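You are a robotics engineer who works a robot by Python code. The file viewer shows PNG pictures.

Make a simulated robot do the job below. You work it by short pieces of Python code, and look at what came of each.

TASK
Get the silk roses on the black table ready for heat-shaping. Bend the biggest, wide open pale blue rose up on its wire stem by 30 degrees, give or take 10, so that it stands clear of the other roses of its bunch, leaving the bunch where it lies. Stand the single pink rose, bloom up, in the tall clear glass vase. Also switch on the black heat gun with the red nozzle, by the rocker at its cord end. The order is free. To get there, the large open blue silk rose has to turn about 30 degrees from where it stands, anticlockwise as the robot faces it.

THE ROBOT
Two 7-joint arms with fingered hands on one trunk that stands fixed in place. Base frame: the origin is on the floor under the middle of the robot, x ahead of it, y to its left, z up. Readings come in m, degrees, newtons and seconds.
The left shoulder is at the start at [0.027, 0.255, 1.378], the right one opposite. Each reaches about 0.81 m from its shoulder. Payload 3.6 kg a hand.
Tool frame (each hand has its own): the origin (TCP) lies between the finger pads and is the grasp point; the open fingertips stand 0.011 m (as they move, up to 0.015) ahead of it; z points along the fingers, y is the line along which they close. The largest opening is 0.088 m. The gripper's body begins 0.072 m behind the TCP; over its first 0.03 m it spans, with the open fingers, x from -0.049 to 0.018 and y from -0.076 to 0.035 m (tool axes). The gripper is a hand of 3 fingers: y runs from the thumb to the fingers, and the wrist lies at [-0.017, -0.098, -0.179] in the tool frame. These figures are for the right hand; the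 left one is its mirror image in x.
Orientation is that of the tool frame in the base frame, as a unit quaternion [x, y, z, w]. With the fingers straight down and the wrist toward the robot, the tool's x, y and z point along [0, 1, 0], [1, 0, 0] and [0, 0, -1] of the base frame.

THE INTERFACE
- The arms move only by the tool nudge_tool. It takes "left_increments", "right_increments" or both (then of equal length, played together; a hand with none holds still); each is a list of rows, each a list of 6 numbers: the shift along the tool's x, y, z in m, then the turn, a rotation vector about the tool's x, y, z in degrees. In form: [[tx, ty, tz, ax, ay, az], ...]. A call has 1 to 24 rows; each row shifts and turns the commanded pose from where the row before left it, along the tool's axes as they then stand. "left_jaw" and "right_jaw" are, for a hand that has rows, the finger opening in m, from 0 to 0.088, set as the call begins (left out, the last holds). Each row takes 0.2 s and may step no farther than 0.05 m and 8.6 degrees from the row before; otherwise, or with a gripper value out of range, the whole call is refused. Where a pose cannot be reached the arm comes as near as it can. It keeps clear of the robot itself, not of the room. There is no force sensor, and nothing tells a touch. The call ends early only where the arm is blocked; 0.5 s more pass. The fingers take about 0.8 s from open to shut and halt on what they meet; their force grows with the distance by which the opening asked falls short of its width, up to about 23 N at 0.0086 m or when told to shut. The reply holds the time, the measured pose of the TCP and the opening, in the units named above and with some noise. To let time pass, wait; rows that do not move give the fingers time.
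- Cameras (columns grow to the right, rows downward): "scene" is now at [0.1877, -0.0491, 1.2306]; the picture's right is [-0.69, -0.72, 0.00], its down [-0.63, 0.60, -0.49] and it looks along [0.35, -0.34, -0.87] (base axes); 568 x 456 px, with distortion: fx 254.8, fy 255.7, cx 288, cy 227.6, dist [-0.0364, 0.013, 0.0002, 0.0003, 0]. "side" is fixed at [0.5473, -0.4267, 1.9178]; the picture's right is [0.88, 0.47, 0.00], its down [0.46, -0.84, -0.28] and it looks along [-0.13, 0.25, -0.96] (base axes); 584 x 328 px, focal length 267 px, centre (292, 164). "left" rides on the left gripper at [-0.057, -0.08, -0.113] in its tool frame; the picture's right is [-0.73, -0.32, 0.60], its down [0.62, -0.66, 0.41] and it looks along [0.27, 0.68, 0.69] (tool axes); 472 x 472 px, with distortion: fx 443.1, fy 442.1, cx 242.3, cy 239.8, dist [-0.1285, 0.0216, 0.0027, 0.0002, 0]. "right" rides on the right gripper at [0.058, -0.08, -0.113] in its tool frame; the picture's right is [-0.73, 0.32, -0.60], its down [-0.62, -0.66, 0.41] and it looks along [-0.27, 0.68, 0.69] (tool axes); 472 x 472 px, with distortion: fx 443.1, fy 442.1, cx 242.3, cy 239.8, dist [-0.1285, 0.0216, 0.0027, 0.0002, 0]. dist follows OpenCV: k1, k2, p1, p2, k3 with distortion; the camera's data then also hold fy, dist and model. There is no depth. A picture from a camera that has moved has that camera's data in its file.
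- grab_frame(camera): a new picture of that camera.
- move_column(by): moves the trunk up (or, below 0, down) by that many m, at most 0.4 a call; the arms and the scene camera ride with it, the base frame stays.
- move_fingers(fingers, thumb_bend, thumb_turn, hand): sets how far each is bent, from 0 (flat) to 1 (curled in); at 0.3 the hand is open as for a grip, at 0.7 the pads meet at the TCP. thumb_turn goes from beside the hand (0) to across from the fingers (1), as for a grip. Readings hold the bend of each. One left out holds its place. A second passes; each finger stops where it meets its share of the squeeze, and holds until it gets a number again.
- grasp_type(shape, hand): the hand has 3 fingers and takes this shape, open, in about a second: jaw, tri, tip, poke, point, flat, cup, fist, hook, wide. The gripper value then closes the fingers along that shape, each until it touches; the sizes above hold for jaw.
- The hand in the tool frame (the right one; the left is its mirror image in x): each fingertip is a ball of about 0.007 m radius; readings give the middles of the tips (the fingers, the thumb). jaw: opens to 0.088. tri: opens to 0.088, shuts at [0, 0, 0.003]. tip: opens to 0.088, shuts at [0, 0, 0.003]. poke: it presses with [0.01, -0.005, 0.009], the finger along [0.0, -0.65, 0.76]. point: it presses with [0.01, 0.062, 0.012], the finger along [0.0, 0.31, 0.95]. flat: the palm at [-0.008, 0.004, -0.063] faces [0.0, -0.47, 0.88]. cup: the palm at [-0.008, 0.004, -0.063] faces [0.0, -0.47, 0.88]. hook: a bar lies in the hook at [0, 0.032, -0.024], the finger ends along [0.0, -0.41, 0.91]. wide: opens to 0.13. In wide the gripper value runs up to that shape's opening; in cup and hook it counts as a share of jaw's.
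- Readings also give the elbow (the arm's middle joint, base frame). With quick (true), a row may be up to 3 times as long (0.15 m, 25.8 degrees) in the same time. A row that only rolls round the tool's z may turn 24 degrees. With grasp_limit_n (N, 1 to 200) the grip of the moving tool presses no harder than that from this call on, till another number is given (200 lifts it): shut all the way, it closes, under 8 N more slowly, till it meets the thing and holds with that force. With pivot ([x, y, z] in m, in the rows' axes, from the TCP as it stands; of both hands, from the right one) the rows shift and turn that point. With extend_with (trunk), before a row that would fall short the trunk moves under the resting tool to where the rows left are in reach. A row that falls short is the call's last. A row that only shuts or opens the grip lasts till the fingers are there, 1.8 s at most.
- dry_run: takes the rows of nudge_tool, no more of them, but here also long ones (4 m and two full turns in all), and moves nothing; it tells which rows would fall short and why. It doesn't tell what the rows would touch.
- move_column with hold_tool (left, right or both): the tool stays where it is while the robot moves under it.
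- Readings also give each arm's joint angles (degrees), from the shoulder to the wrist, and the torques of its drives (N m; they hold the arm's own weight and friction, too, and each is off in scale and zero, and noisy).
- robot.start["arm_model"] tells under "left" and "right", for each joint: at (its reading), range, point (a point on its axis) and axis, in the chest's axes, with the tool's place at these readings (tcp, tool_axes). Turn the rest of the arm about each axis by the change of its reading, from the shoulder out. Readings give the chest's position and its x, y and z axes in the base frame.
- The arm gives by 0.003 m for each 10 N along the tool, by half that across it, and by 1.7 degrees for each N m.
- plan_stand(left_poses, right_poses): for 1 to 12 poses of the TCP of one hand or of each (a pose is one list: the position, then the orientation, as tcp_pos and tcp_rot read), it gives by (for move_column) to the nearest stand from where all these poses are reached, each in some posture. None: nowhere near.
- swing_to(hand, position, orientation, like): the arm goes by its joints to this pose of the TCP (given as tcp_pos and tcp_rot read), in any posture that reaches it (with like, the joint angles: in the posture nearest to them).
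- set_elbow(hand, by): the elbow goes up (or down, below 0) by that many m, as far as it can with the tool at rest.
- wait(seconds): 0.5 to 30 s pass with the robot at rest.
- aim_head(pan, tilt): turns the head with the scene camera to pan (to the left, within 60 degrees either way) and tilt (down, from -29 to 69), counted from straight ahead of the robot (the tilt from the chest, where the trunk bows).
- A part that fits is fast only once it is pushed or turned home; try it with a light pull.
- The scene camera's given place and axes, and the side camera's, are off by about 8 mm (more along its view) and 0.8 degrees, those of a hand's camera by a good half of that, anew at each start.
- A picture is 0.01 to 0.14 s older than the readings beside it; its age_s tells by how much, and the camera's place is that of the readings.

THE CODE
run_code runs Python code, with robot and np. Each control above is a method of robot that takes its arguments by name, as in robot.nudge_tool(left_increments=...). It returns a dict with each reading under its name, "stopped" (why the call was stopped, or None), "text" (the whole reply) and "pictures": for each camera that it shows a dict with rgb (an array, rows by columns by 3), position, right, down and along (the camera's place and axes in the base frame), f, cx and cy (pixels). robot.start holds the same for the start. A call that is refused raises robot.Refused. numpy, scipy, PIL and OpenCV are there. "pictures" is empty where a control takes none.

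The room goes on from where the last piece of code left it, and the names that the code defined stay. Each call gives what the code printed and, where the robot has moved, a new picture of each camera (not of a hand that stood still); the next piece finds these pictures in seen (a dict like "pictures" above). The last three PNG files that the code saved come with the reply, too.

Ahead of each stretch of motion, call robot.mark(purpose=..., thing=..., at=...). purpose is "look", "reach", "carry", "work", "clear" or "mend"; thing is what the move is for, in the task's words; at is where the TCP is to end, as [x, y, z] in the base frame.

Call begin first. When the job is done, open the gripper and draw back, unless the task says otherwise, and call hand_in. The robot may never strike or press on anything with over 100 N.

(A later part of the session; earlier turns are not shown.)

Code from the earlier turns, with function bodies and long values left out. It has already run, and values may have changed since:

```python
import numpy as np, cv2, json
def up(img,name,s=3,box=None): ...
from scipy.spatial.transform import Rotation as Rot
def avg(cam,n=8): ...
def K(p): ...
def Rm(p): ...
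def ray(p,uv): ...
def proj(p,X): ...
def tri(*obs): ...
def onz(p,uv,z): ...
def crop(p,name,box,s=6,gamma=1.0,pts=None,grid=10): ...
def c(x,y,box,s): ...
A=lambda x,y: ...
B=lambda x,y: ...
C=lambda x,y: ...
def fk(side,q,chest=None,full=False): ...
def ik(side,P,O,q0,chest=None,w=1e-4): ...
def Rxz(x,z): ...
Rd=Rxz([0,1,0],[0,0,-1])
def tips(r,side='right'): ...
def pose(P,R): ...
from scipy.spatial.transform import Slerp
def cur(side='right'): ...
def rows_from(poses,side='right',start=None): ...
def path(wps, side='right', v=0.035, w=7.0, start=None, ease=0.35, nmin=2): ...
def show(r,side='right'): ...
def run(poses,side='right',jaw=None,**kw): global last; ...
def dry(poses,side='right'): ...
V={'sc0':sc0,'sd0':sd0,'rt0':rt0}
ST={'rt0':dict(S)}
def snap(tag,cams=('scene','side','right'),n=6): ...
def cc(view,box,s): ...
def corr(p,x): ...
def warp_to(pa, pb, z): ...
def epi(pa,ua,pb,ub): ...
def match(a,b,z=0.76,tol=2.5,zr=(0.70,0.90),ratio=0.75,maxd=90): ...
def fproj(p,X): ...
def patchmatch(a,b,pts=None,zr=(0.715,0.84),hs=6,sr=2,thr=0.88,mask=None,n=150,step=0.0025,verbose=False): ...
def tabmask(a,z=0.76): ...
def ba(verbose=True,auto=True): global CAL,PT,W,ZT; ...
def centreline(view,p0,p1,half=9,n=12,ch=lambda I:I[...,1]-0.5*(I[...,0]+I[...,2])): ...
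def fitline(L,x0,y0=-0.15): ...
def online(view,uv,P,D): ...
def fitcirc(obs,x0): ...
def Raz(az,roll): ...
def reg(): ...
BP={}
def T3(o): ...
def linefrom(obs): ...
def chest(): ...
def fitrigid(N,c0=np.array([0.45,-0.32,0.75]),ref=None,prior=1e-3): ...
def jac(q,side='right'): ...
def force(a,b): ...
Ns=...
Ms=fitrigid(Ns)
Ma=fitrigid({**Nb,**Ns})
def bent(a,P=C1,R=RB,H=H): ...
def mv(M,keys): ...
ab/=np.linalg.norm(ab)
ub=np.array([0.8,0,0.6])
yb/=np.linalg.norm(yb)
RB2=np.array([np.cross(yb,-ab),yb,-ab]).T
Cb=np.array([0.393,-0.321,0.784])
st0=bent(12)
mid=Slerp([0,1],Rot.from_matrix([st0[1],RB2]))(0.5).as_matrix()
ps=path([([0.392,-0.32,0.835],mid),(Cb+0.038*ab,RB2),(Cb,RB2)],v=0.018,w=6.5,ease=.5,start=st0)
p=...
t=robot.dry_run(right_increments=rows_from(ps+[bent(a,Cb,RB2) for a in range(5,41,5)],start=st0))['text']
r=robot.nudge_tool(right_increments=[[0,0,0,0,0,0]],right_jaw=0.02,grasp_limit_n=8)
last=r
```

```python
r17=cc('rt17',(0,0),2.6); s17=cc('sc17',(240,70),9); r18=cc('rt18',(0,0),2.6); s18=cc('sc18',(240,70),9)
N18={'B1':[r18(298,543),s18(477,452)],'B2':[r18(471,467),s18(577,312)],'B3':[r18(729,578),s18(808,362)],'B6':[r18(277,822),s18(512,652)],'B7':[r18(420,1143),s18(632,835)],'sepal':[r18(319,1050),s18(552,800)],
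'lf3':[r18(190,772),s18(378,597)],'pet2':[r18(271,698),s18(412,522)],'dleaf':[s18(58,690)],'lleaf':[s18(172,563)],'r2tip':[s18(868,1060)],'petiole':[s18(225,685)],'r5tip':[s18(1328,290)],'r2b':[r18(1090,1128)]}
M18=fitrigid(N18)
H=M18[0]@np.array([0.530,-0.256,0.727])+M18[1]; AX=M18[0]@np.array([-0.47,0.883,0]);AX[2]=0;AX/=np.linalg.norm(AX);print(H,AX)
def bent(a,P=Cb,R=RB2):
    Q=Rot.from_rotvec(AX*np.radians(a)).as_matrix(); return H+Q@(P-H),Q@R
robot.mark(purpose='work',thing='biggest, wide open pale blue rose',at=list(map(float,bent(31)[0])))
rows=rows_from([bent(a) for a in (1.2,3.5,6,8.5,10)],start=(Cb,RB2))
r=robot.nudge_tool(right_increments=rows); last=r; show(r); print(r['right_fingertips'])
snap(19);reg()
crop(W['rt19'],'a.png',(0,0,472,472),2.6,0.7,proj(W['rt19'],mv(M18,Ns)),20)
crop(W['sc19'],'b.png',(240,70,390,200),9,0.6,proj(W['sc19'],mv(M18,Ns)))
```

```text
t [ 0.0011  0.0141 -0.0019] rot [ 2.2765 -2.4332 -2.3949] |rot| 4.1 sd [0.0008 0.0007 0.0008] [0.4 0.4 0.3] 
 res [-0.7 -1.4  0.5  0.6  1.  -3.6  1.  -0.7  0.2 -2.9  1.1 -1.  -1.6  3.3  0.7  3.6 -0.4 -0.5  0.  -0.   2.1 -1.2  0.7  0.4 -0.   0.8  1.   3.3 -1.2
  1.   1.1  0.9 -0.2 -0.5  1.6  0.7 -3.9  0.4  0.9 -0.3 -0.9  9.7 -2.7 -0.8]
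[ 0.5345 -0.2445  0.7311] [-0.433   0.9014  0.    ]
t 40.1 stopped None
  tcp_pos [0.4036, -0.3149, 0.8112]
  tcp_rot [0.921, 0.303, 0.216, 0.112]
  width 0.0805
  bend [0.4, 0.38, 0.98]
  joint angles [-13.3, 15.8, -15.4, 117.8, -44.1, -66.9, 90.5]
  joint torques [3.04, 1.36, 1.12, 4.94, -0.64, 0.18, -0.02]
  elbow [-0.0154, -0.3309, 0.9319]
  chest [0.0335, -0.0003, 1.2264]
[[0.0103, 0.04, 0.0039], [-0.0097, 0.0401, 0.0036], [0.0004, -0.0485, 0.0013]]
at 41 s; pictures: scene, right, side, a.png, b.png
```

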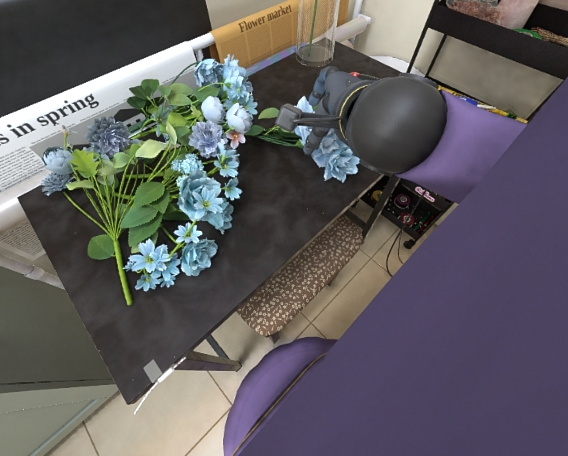

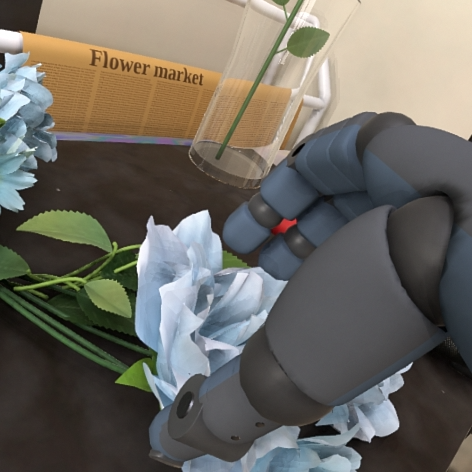

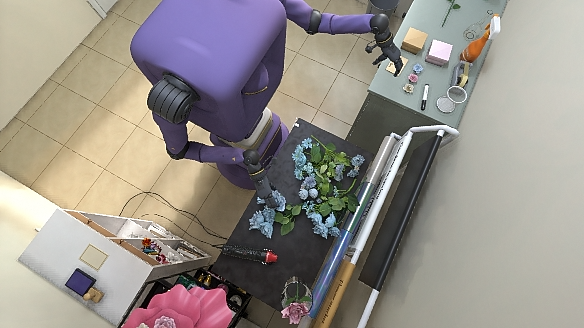

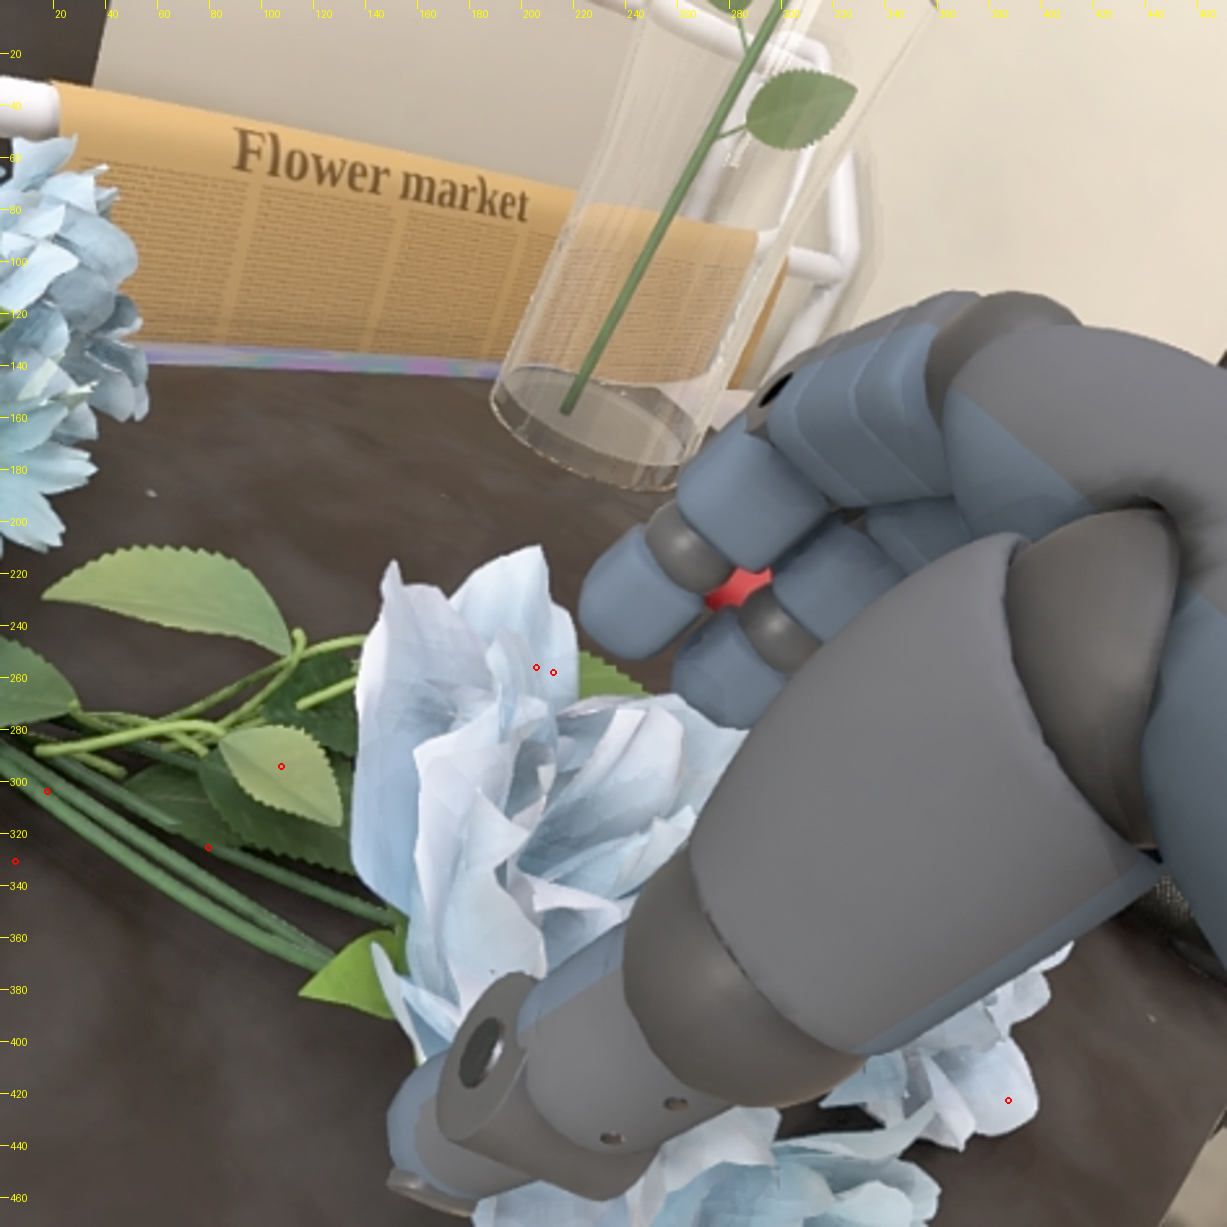

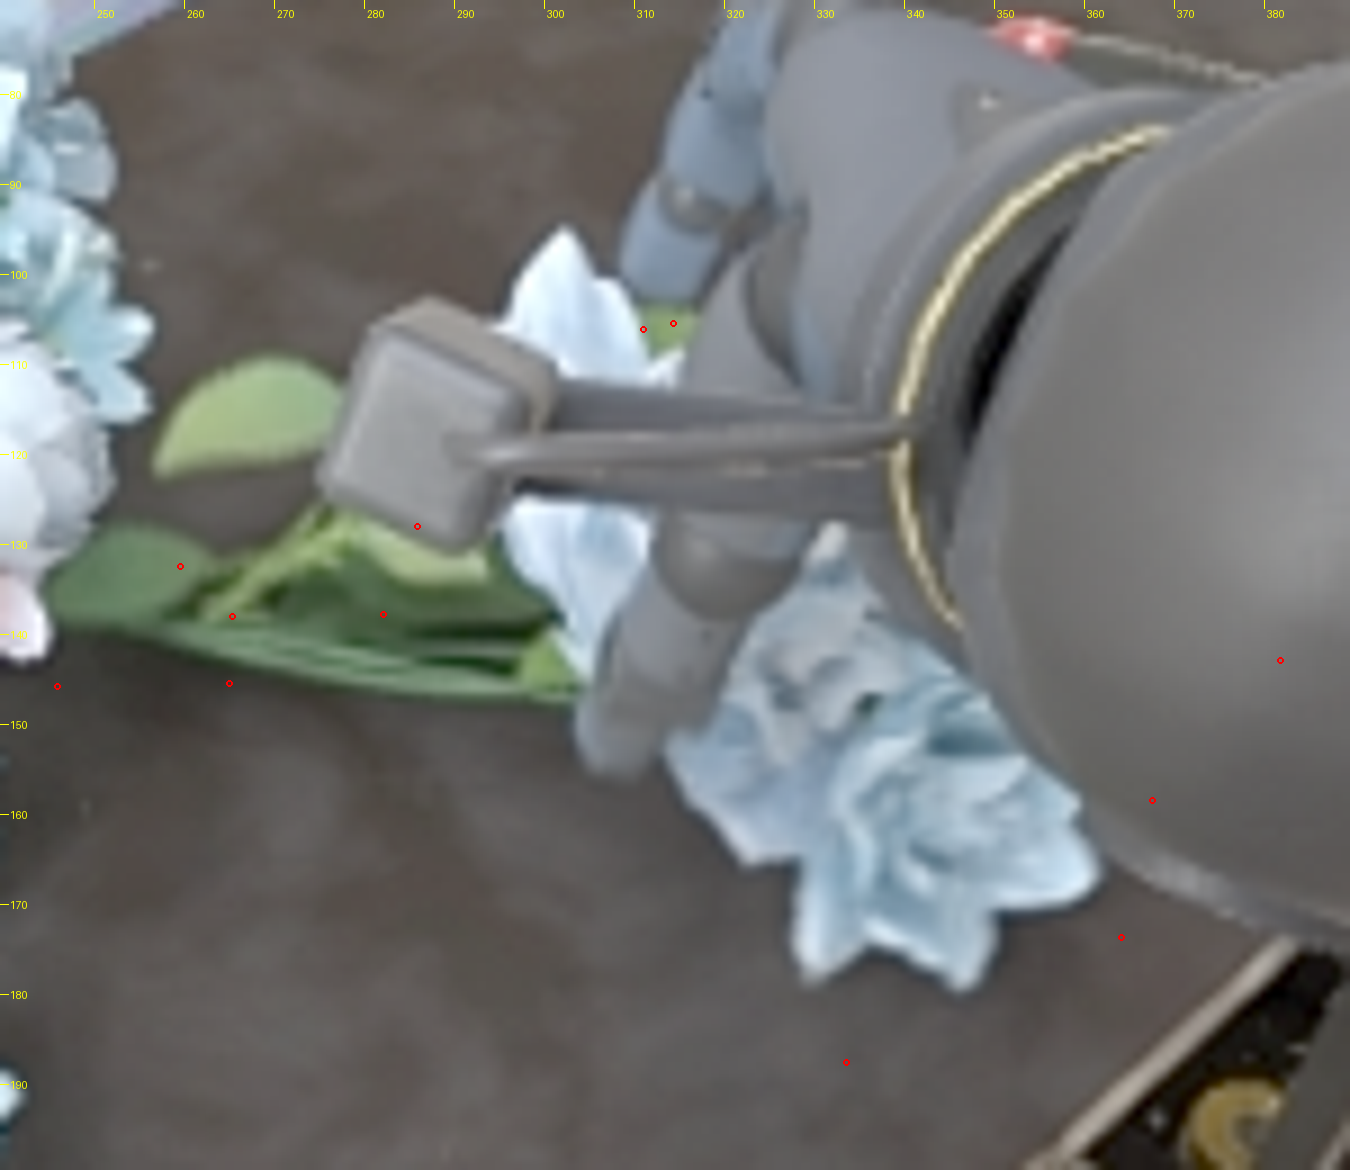

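```python
crop(W['sd19'],'c.png',(240,175,320,245),15,0.7,proj(W['sd19'],np.r_[mv(M18,Ns),tips(last)]))
d=np.abs(W['sc19']['rgb'].astype(float)-W['sc17']['rgb']).sum(2); up(np.clip(d*2,0,255).astype(np.uint8),'b.png',3,(20,30,440,320))
crop(W['rt19'],'a.png',(0,180,330,472),4,0.6,proj(W['rt19'],tips(last)),20)
```

```text
at 41 s; pictures: c.png, b.png, a.png
```

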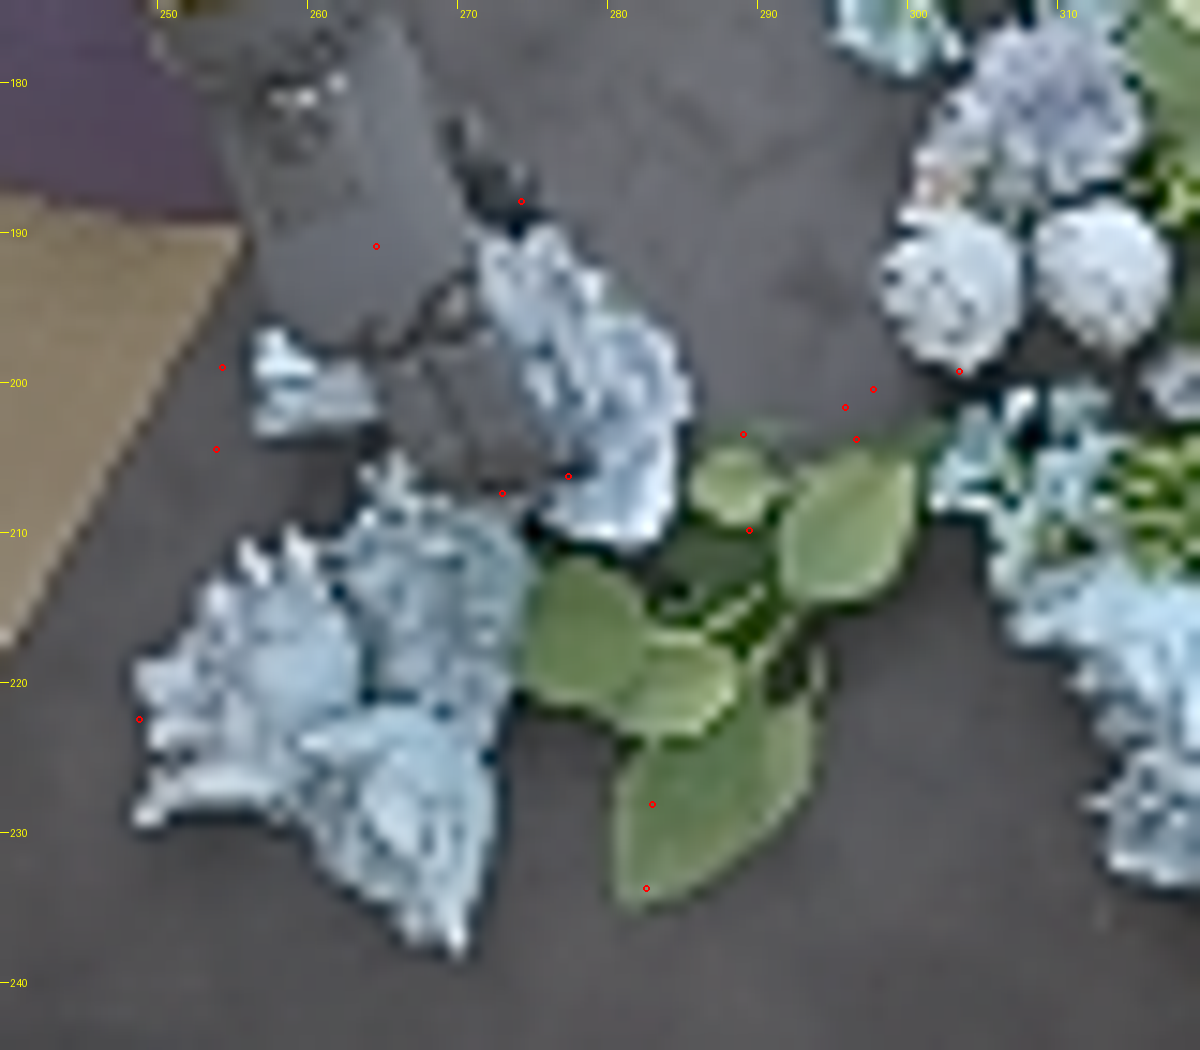

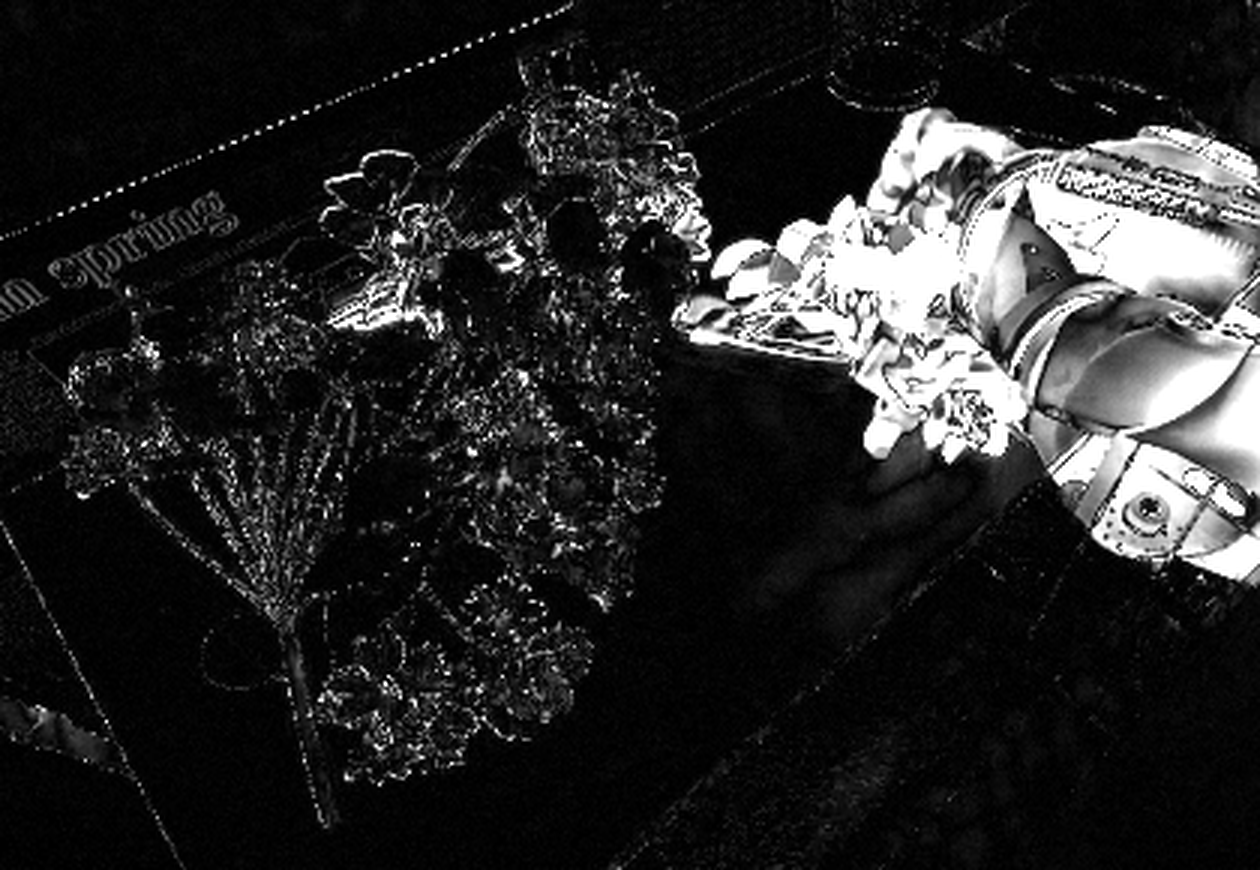

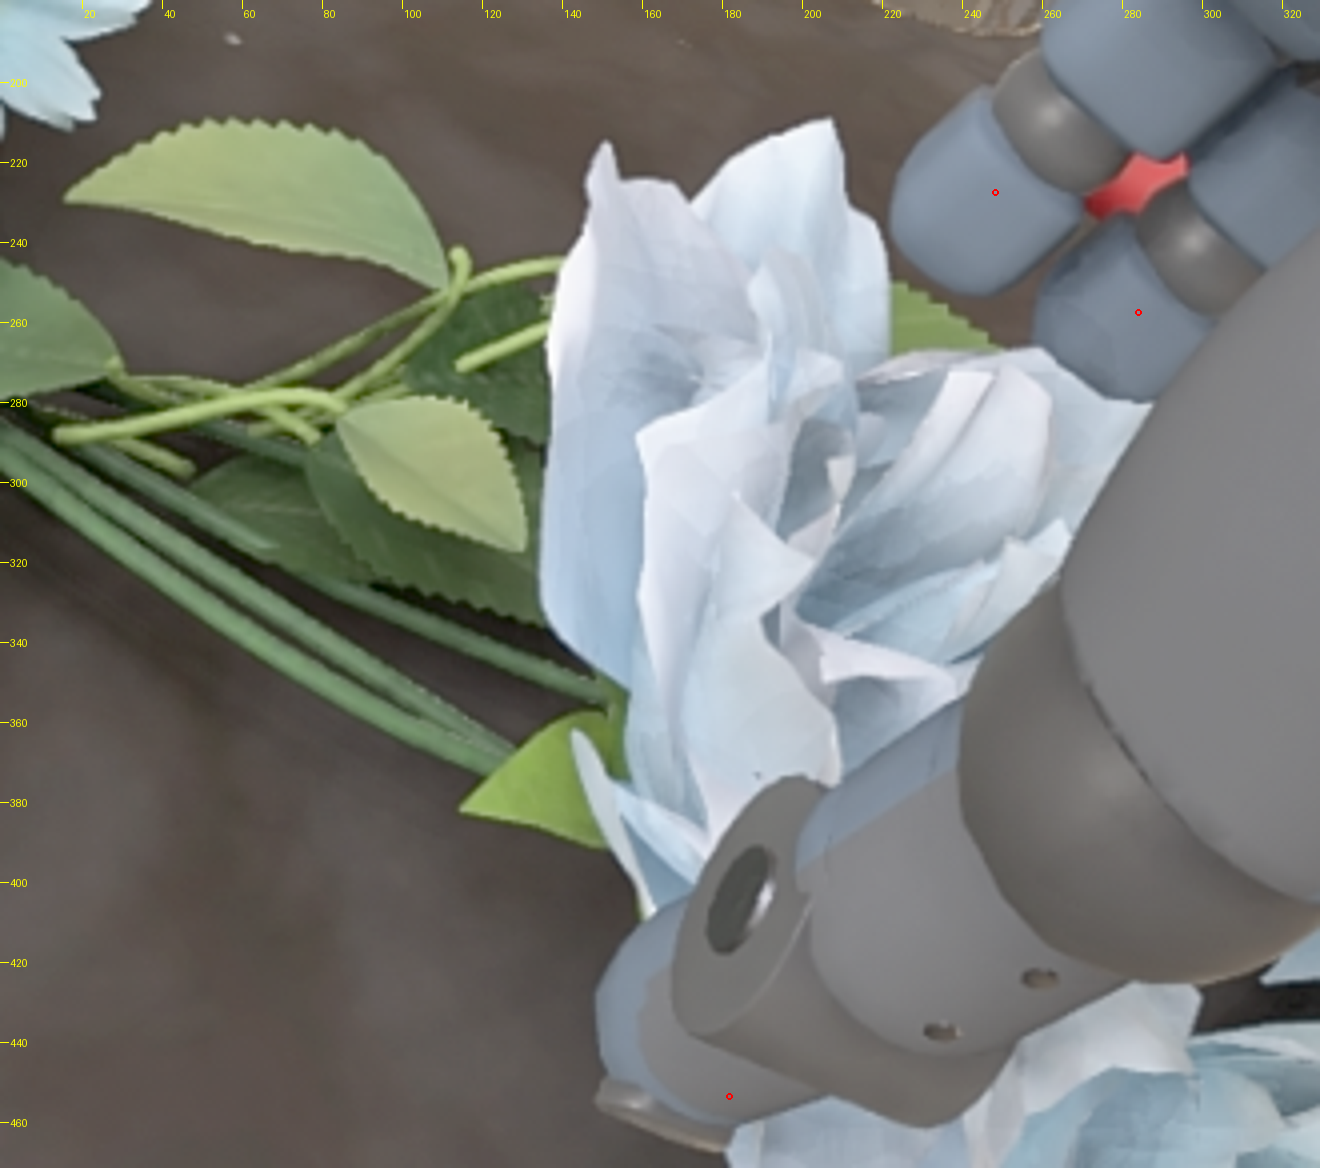

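```python
r19=cc('rt19',(0,180),4); r19f=cc('rt19',(0,0),2.6); s19=cc('sc19',(240,70),9); d19=cc('sd19',(240,175),15)
Nb19={'B1':[r19(605,141),d19(690,405)],'B2':[r19(831,119),s19(566,225),d19(650,543)],'sepal':[r19(460,809),s19(520,688)],'B6':[r19(573,730),s19(498,520)],'low':[s19(748,866)],'B5':[s19(668,738)]}
Ns19={'lleaf':[r19(64,200),s19(155,475),d19(912,458)],'lf3':[r19(338,412)],'pet2':[r19(458,368)],'petiole':[r19(55,436),s19(203,612)],'dleaf2':[r19(118,365)],'r2tip':[s19(808,983)],'r2c':[s19(1100,878)],'r2b':[s19(1080,805)],'r3tip':[r19f(1038,1110)],'r5tip':[d19(143,822)],'r4tip':[d19(455,955)],'leaftip':[d19(630,908)]}
Mb19=fitrigid(Nb19);Ms19=fitrigid(Ns19)
print('rel',np.degrees(Rot.from_matrix(Ms19[0].T@Mb19[0]).as_rotvec()))
for k in Ns19: print(k,Ms19[0]@BP[k]+Ms19[1],Ms19[0]@BP[k]+Ms19[1]-BP[k])
for X in ([.53,-.256,.727],[.565,-.239,.727],[.62,-.21,.727]): print(X,Ms19[0]@X+Ms19[1])
tp=(tips(last)-Mb19[1])@Mb19[0]; print('tips in bloom ref',tp)
for nm,st_,M in (('15',ST['rt15'],Ma),('18',ST['rt18'],M18),('19',ST['rt19'],Mb19)):
    t_=(tips(st_)-M[1])@M[0]-[0.412,-0.327,0.755]; al=t_@ab; print(nm,'along',al,'radial',np.linalg.norm(t_-np.outer(al,ab),axis=1))
```

```text
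t [0.0195 0.0078 0.0015] rot [12.7174 -0.1154 -3.681 ] |rot| 13.2 sd [0.0027 0.0025 0.0018] [1.6 2.2 1.4] 
 res [  4.8   3.3  -1.1  -0.3  -1.4  -2.    0.9  -0.1   0.5   1.4   6.8   2.1  -1.2   0.1  -1.4 -35.2  -1.   -0.3  -3.9  -0.6   3.5  14.1]
t [0.0129 0.009  0.0084] rot [ 6.3585  2.0651 -8.5701] |rot| 10.9 sd [0.0015 0.0009 0.0016] [0.8 0.7 0.7] 
 res [ -3.1   4.    1.7  -2.5  -0.6  -1.4   0.4   4.    0.5  -1.6   0.1   2.8   1.6  -3.2  -0.6  -0.8  -4.   -0.8  -2.8   0.1   8.7 -10.8  -1.8   0.2
  -0.7  -0.5   0.4  -0.9  -0.4   0.4]
rel [ 6.4057 -1.42    5.083 ]
lleaf [ 0.5084 -0.2827  0.7724] [0.0182 0.0011 0.0104]
lf3 [ 0.4771 -0.3067  0.7616] [0.0138 0.0065 0.0085]
pet2 [ 0.4891 -0.3315  0.7581] [0.0102 0.0047 0.0053]
petiole [ 0.4996 -0.2844  0.7445] [0.0166 0.0054 0.0103]
dleaf2 [ 0.5068 -0.2936  0.7511] [0.0156 0.0034 0.0091]
r2tip [ 0.3494 -0.2918  0.746 ] [0.0138 0.0277 0.0136]
r2c [ 0.3241 -0.3444  0.7529] [0.0061 0.0299 0.0084]
r2b [ 0.3356 -0.3686  0.7611] [0.0031 0.0269 0.0054]
r3tip [ 0.3412 -0.4454  0.7307] [-0.0095  0.028  -0.0037]
r5tip [ 0.3686 -0.4761  0.778 ] [-0.0116  0.0182 -0.0076]
r4tip [ 0.4643 -0.4639  0.7738] [-0.0088  0.0044 -0.0089]
leaftip [ 0.4988 -0.4337  0.7361] [-0.0057  0.0038 -0.0066]
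[0.53, -0.256, 0.727] [ 0.551  -0.2573  0.7389]
[0.565, -0.239, 0.727] [ 0.5881 -0.2457  0.7392]
[0.62, -0.21, 0.727] [ 0.6468 -0.2253  0.7399]
tips in bloom ref [[ 0.4153 -0.3339  0.828 ]
 [ 0.4016 -0.348   0.8246]
 [ 0.358  -0.2815  0.7842]]
15 along [0.0242 0.0298 0.066 ] radial [0.0615 0.0602 0.0455]
18 along [0.0347 0.036  0.0477] radial [0.0653 0.0658 0.0559]
19 along [0.0562 0.0615 0.0567] radial [0.0471 0.0402 0.0512]
at 41 s; pictures: none, as the robot has not moved
```

```python
def Ryaw(az,pitch=0,roll=0): # tool y toward azimuth az, tool z down; pitch>0 tips the fingers up
    return Rot.from_euler('z',az,degrees=True).as_matrix()@Rot.from_euler('y',-pitch,degrees=True).as_matrix()@Rot.from_euler('x',roll,degrees=True).as_matrix()@Rd
FT=np.array([0,0.089,-0.018])
for az in (-75,-63,-50):
  for pitch in (0,8):
    R=Ryaw(az,pitch); P=np.array([0.395,-0.305,0.732])-R@FT
    P2,R2=bent(33,P,R); P3=bent(33,np.array([0.395,-0.305,0.732]),R)[0]-R@FT
    print(az,pitch,P,robot.plan_stand(left_poses=[pose(P,R)])['text'],'|',robot.plan_stand(left_poses=[pose(P,R),pose(P3,R)])['text'],'|',robot.plan_stand(left_poses=[pose(P,R),pose(P2,R2)],right_poses=[pose([0.41,-0.40,0.79],Ryaw(20))])['text'])
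```

```text
-75 0 [ 0.372 -0.219  0.714] by: -0.2 | by: -0.2 | by: -0.2
-75 8 [ 0.3728 -0.2223  0.7018] by: -0.2 | by: -0.2 | by: -0.2
-63 0 [ 0.3546 -0.2257  0.714 ] by: -0.2 | by: -0.2 | by: -0.2
-63 8 [ 0.3561 -0.2287  0.7018] by: -0.2 | by: -0.2 | by: -0.2
-50 0 [ 0.3378 -0.2368  0.714 ] by: -0.2 | by: -0.2 | by: -0.2
-50 8 [ 0.34   -0.2394  0.7018] by: -0.2 | by: -0.2 | by: -0.2
at 41 s; pictures: scene, side
```

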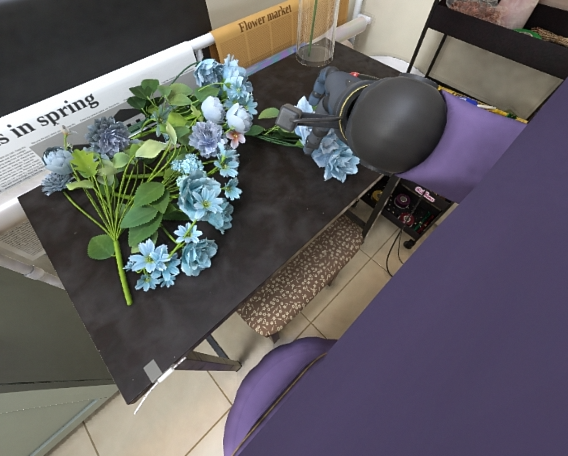

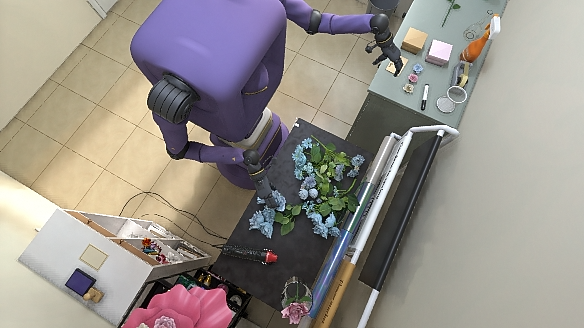

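```python
for az in (-63,-50,-35):
    R=Ryaw(az,0); P=np.array([0.395,-0.305,0.732])-R@FT
    ps=[([0.45,0.2,0.98],Ryaw(-20)),([0.35,0.0,0.9],Ryaw(-40)),(P-0.08*R[:,1]+[0,0,.05],R),(P,R)]
    print(az,robot.dry_run(left_increments=rows_from(ps,'left'))['text'],'\n')
    for dz in (0,0.1,0.2):
        pit=0.082+0.41*dz; ca=Rot.from_euler('y',pit).as_matrix(); cp=np.array([0.0335+0.15*dz,0,1.2264-dz])
        q,e1,e2=ik('left',P,R,np.array([50,-10,-20,60,0,-40,0.]),(cp,ca)); print(dz,q.round(),round(e1,4),round(e2,1),fk('left',q,(cp,ca),True)[2][3])
```

```text
-63 left hand would fall short: row 4 (row 4: the arm would meet the robot's body; short by 0.012 m and 0.0 degrees; the last pose is in reach with the trunk moved by -0.05 m; with extend_with the robot looks for a place from which the rows are in reach)
left fingertips at the last pose, as now bent (base frame): [[0.369, -0.275, 0.714], [0.386, -0.266, 0.714], [0.331, -0.18, 0.716]] 

0 [ 39. -21. -80.  44.  26. -37.  10.] 0.0 0.0 [0.2158 0.116  0.9977]
0.1 [ 28. -21. -58.  72.   9. -64.  -2.] 0.0 0.0 [0.1827 0.1198 0.8671]
0.2 [ 38. -21. -61.  87.  13. -81.   7.] 0.0 0.0 [0.2284 0.1189 0.7831]
-50 left hand would fall short: row 4 (row 4: the arm would meet the robot's body; short by 0.024 m and 0.0 degrees; the last pose is in reach with the trunk moved by -0.2 m; with extend_with the robot looks for a place from which the rows are in reach)
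left fingertips at the last pose, as now bent (base frame): [[0.363, -0.282, 0.714], [0.378, -0.269, 0.714], [0.305, -0.197, 0.716]] 

0 [ 40. -21. -90.  49.  12. -41.  42.] 0.0022 1.6 [0.2126 0.1156 0.9957]
0.1 [ 29. -21. -67.  73.  -0. -66.  22.] 0.0 0.0 [0.1832 0.1178 0.8684]
0.2 [ 42. -21. -71.  88.   8. -83.  30.] 0.0 0.0 [0.2425 0.117  0.7934]
-35 left hand would fall short: row 4 (row 4: the arm would meet the robot's body; short by 0.084 m and 0.0 degrees; no clear posture reaches the last pose from here; with extend_with the robot looks for a place from which the rows are in reach)
left fingertips at the last pose, as now bent (base frame): [[0.358, -0.291, 0.714], [0.369, -0.275, 0.714], [0.28, -0.224, 0.716]] 

0 [ 35. -21. -90.  52.  -3. -45.  64.] 0.0099 7.5 [0.1937 0.1156 0.9836]
0.1 [ 45. -21. -90.  71.   6. -69.  61.] 0.0024 2.5 [0.2405 0.1156 0.9046]
0.2 [ 61. -21. -90.  87.  19. -83.  67.] 0.0035 4.0 [0.3024 0.1156 0.851 ]
at 41 s; pictures: scene, side
```

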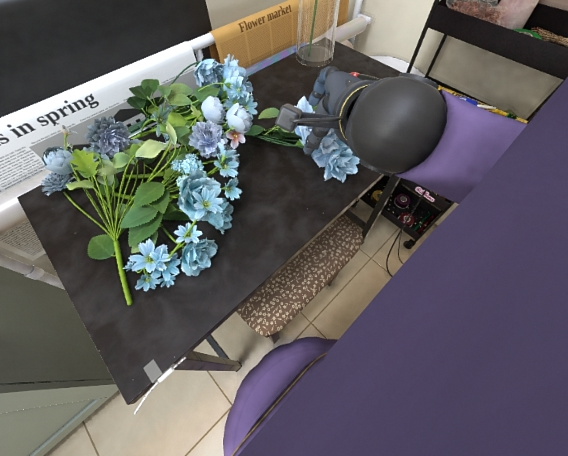

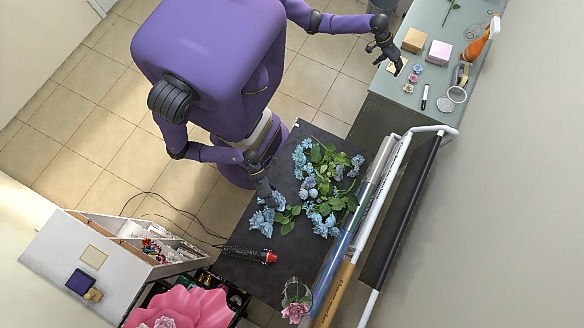

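```python
for az,pitch in ((-70,0),(-75,0),(-75,-6),(-80,0)):
    R=Ryaw(az,pitch); P=np.array([0.398,-0.308,0.732])-R@FT
    ps=[([0.45,0.2,0.96],Ryaw(-25)),([0.36,-0.02,0.9],Ryaw(-55)),(P-0.06*R[:,1]+[0,0,.06],R),(P-0.04*R[:,1],R),(P,R)]+[bent(a,P,R) for a in (10,20,30,38)]
    print(az,pitch,P,robot.dry_run(left_increments=rows_from(ps,'left'))['text'],'\n')
```

```text
-70 0 [ 0.3676 -0.2244  0.714 ] left hand would fall short: row 5 (row 5: the arm would meet the robot's body; short by 0.01 m and 0.0 degrees; another posture of the arm reaches the last pose; with extend_with the robot looks for a place from which the rows are in reach)
left fingertips at the last pose, as now bent (base frame): [[0.394, -0.266, 0.815], [0.409, -0.261, 0.802], [0.366, -0.168, 0.804]] 

-75 0 [ 0.375 -0.222  0.714] left hand would fall short: row 5, 6, 8, 9 (row 5: the arm would meet the robot's body; short by 0.026 m and 0.0 degrees; the last pose is in reach with the trunk moved by -0.1 m; with extend_with the robot looks for a place from which the rows are in reach)
left fingertips at the last pose, as now bent (base frame): [[0.396, -0.265, 0.812], [0.412, -0.261, 0.8], [0.375, -0.166, 0.796]] 

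-75 -6 [ 0.3746 -0.2207  0.7234] left hand would fall short: row 5, 6, 7, 8, 9 (row 5: the arm would meet the robot's body; short by 0.03 m and 0.0 degrees; the last pose is in reach with the trunk moved by -0.15 m; with extend_with the robot looks for a place from which the rows are in reach)
left fingertips at the last pose, as now bent (base frame): [[0.398, -0.262, 0.815], [0.414, -0.258, 0.803], [0.383, -0.16, 0.808]] 

-80 0 [ 0.3825 -0.2204  0.714 ] left hand would fall short: row 5, 6, 7, 8, 9 (row 5: the arm would meet the robot's body; short by 0.028 m and 0.0 degrees; the last pose is in reach with the trunk moved by -0.15 m; with extend_with the robot looks for a place from which the rows are in reach)
left fingertips at the last pose, as now bent (base frame): [[0.399, -0.263, 0.81], [0.415, -0.262, 0.798], [0.385, -0.164, 0.789]]
at 41 s; pictures: scene, side
```

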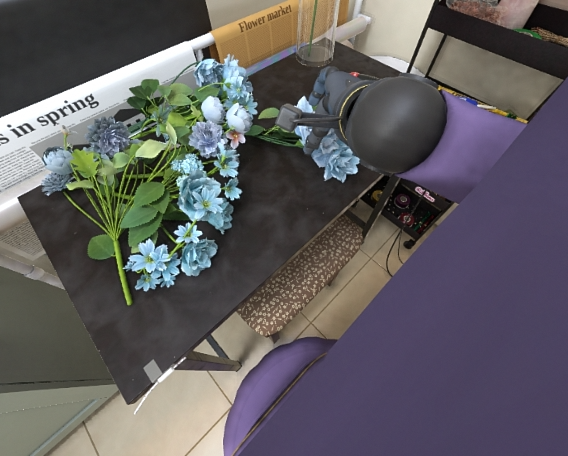

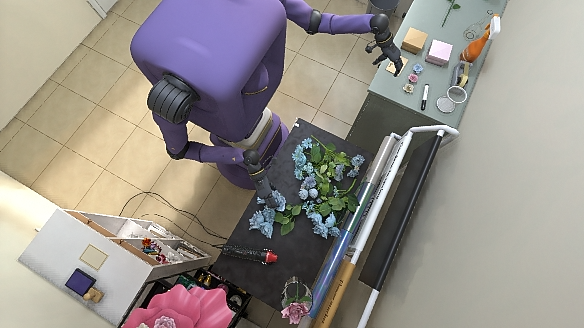

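```python
robot.mark(purpose='mend',thing='biggest, wide open pale blue rose',at=[0.362,-0.225,0.705])
r=robot.grasp_type(shape='flat',hand='left'); last=r; print(r['left_fingertips'],r['left_bend'],r['left_width'],r['left_tcp_pos']); print(r['right_fingertips'],r['right_width'])
```

```text
[[-0.009, 0.0875, -0.016], [0.0106, 0.0875, -0.0156], [-0.0407, 0.0429, -0.0382]] [0.01, 0.34, 0.12] 0.0 [0.5655, 0.3912, 0.9279]
[[0.0096, 0.0339, 0.0034], [-0.0102, 0.034, 0.0029], [0.0012, -0.0444, 0.0029]] 0.0629
at 41 s; pictures: scene, left, side
```

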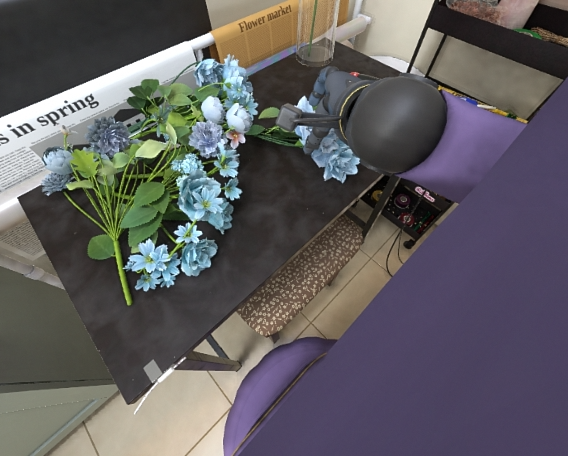

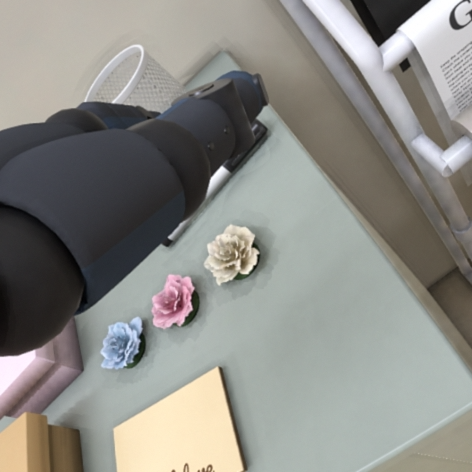

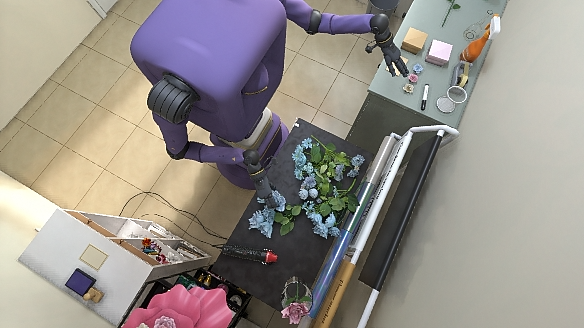

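```python
FT=np.array([0.0008,0.0875,-0.016])
RL=Ryaw(-66,5); RP=Ryaw(25,0,10)
stR=bent(10)
Pa=np.array([0.370,-0.235,0.905])-RL@FT
midR=Slerp([0,1],Rot.from_matrix([stR[1],RP]))(0.45).as_matrix()
pr=[stR,stR]+path([(stR[0]-0.04*stR[1][:,2],stR[1]),([0.405,-0.365,0.885],midR),([0.42,-0.405,0.865],RP)],start=stR,v=0.03,w=7.5,ease=.3)
pl=path([([0.46,0.20,0.955],Ryaw(-22)),([0.365,-0.02,0.93],Ryaw(-52,3)),(Pa,RL)],'left',v=0.036,w=7,ease=.5)
print(len(pr),len(pl),Pa)
n=max(len(pr),len(pl)); pr+=[pr[-1]]*(n-len(pr)); pl=[cur('left')]*(n-len(pl))+pl
for (p,R),(q,Q) in zip(pr,pl): print(p,p+R@[0,-.07,-.01],p+R@[.058,-.08,-.113],'|',q+Q@FT)
RR=rows_from(pr,start=stR);LL=rows_from(pl,'left')
print(robot.dry_run(left_increments=LL,right_increments=RR)['text'])
```

```text
15 18 [ 0.3344 -0.157   0.8814]
[ 0.4035 -0.316   0.8111] [ 0.3635 -0.2597  0.7959] [ 0.3524 -0.2081  0.9021] | [0.6428 0.3723 0.9482]
[ 0.4035 -0.316   0.8111] [ 0.3635 -0.2597  0.7959] [ 0.3524 -0.2081  0.9021] | [0.6301 0.3475 0.9532]
[ 0.3901 -0.3133  0.8334] [ 0.3501 -0.257   0.8182] [ 0.3391 -0.2054  0.9244] | [0.6151 0.3181 0.9584]
[ 0.3849 -0.3129  0.8495] [ 0.3431 -0.2579  0.8346] [ 0.3314 -0.2064  0.9408] | [0.5984 0.2848 0.9633]
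[ 0.387  -0.3183  0.861 ] [ 0.3385 -0.2686  0.8473] [ 0.3246 -0.218   0.9536] | [0.5802 0.2481 0.9673]
[ 0.3914 -0.3296  0.8713] [ 0.3366 -0.2865  0.8592] [ 0.3204 -0.237   0.9658] | [0.5609 0.2086 0.97  ]
[ 0.397  -0.3442  0.8794] [ 0.3366 -0.3089  0.8693] [ 0.3182 -0.2608  0.9762] | [0.541 0.167 0.971]
[ 0.4025 -0.3584  0.8842] [ 0.3375 -0.3318  0.8764] [ 0.3171 -0.2854  0.9837] | [0.5193 0.1226 0.9708]
[ 0.4063 -0.3685  0.885 ] [ 0.338  -0.3511  0.8798] [ 0.3159 -0.3068  0.9876] | [0.4967 0.0774 0.9687]
[ 0.4095 -0.377   0.8845] [ 0.3393 -0.369   0.8821] [ 0.3157 -0.327   0.9905] | [0.474  0.0323 0.9651]
[ 0.4124 -0.3847  0.8832] [ 0.3417 -0.386   0.8836] [ 0.3171 -0.3464  0.9926] | [ 0.4525 -0.0119  0.9604]
[ 0.415  -0.3914  0.8805] [ 0.3451 -0.4016  0.8836] [ 0.3197 -0.3643  0.9933] | [ 0.433  -0.0544  0.9551]
[ 0.4171 -0.397   0.8764] [ 0.349  -0.4153  0.8821] [ 0.3233 -0.3802  0.9924] | [ 0.4165 -0.0941  0.9496]
[ 0.4187 -0.4016  0.8711] [ 0.3532 -0.4269  0.879 ] [ 0.3274 -0.3938  0.99  ] | [ 0.4034 -0.13    0.9418]
[ 0.42  -0.405  0.865] [ 0.3573 -0.4362  0.8748] [ 0.3316 -0.4048  0.9864] | [ 0.3921 -0.1627  0.9321]
[ 0.42  -0.405  0.865] [ 0.3573 -0.4362  0.8748] [ 0.3316 -0.4048  0.9864] | [ 0.3828 -0.1914  0.922 ]
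[ 0.42  -0.405  0.865] [ 0.3573 -0.4362  0.8748] [ 0.3316 -0.4048  0.9864] | [ 0.3754 -0.2157  0.9127]
[ 0.42  -0.405  0.865] [ 0.3573 -0.4362  0.8748] [ 0.3316 -0.4048  0.9864] | [ 0.37  -0.235  0.905]
every row is in reach
left fingertips at the last pose, as now bent (base frame): [[0.36, -0.238, 0.908], [0.378, -0.23, 0.908], [0.313, -0.209, 0.926]]
right fingertips at the last pose, as now bent (base frame): [[0.448, -0.381, 0.864], [0.456, -0.398, 0.861], [0.381, -0.422, 0.862]]
at 41 s; pictures: scene, side
```

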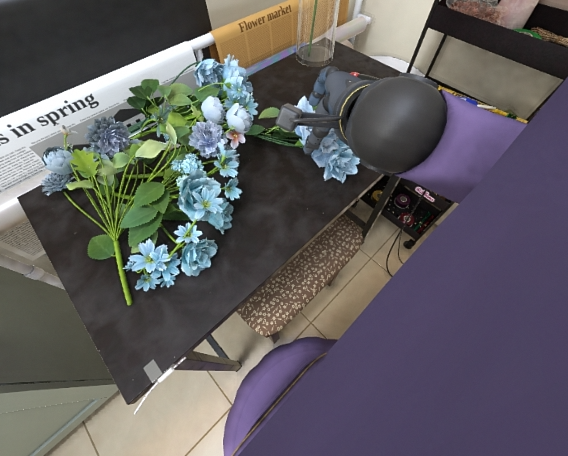

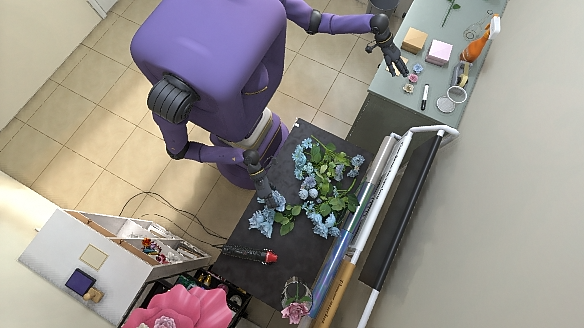

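```python
r=robot.nudge_tool(left_increments=LL,right_increments=RR,right_jaw=0.11); last=r; show(r); show(r,'left')
snap(20,('scene','side','right','left'));reg()
crop(W['rt20'],'a.png',(0,0,472,472),2.6,0.7,proj(W['rt20'],mv(M18,BP)),20)
crop(V['lf20'],'b.png',(0,0,472,472),2.6,0.7,proj(V['lf20'],mv(M18,BP)),20)
```

```text
t 46.2 stopped None
  tcp_pos [0.4209, -0.405, 0.8645]
  tcp_rot [0.535, 0.84, 0.05, -0.076]
  width 0.1103
  bend [0.22, 0.0, 1.0]
  joint angles [10.1, 75.3, -27.7, 102.0, 89.7, -37.1, -14.1]
  joint torques [7.19, 9.47, 5.46, 1.65, 0.13, 0.34, -0.01]
  elbow [0.0849, -0.5509, 1.1352]
  chest [0.0333, -0.0032, 1.2276]
t 46.2 stopped None
  tcp_pos [0.3333, -0.1567, 0.8864]
  tcp_rot [0.977, 0.21, 0.01, 0.043]
  width 0.0827
  bend [0.01, 0.32, 0.0]
  joint angles [35.5, -1.8, -66.5, 101.7, 22.6, -72.0, 10.1]
  joint torques [8.09, -4.61, 3.9, 4.56, 0.03, 0.51, 0.15]
  elbow [0.2208, 0.2166, 0.9655]
  chest [0.0333, -0.0032, 1.2276]
at 46 s; pictures: scene, right, left, side, a.png, b.png
```

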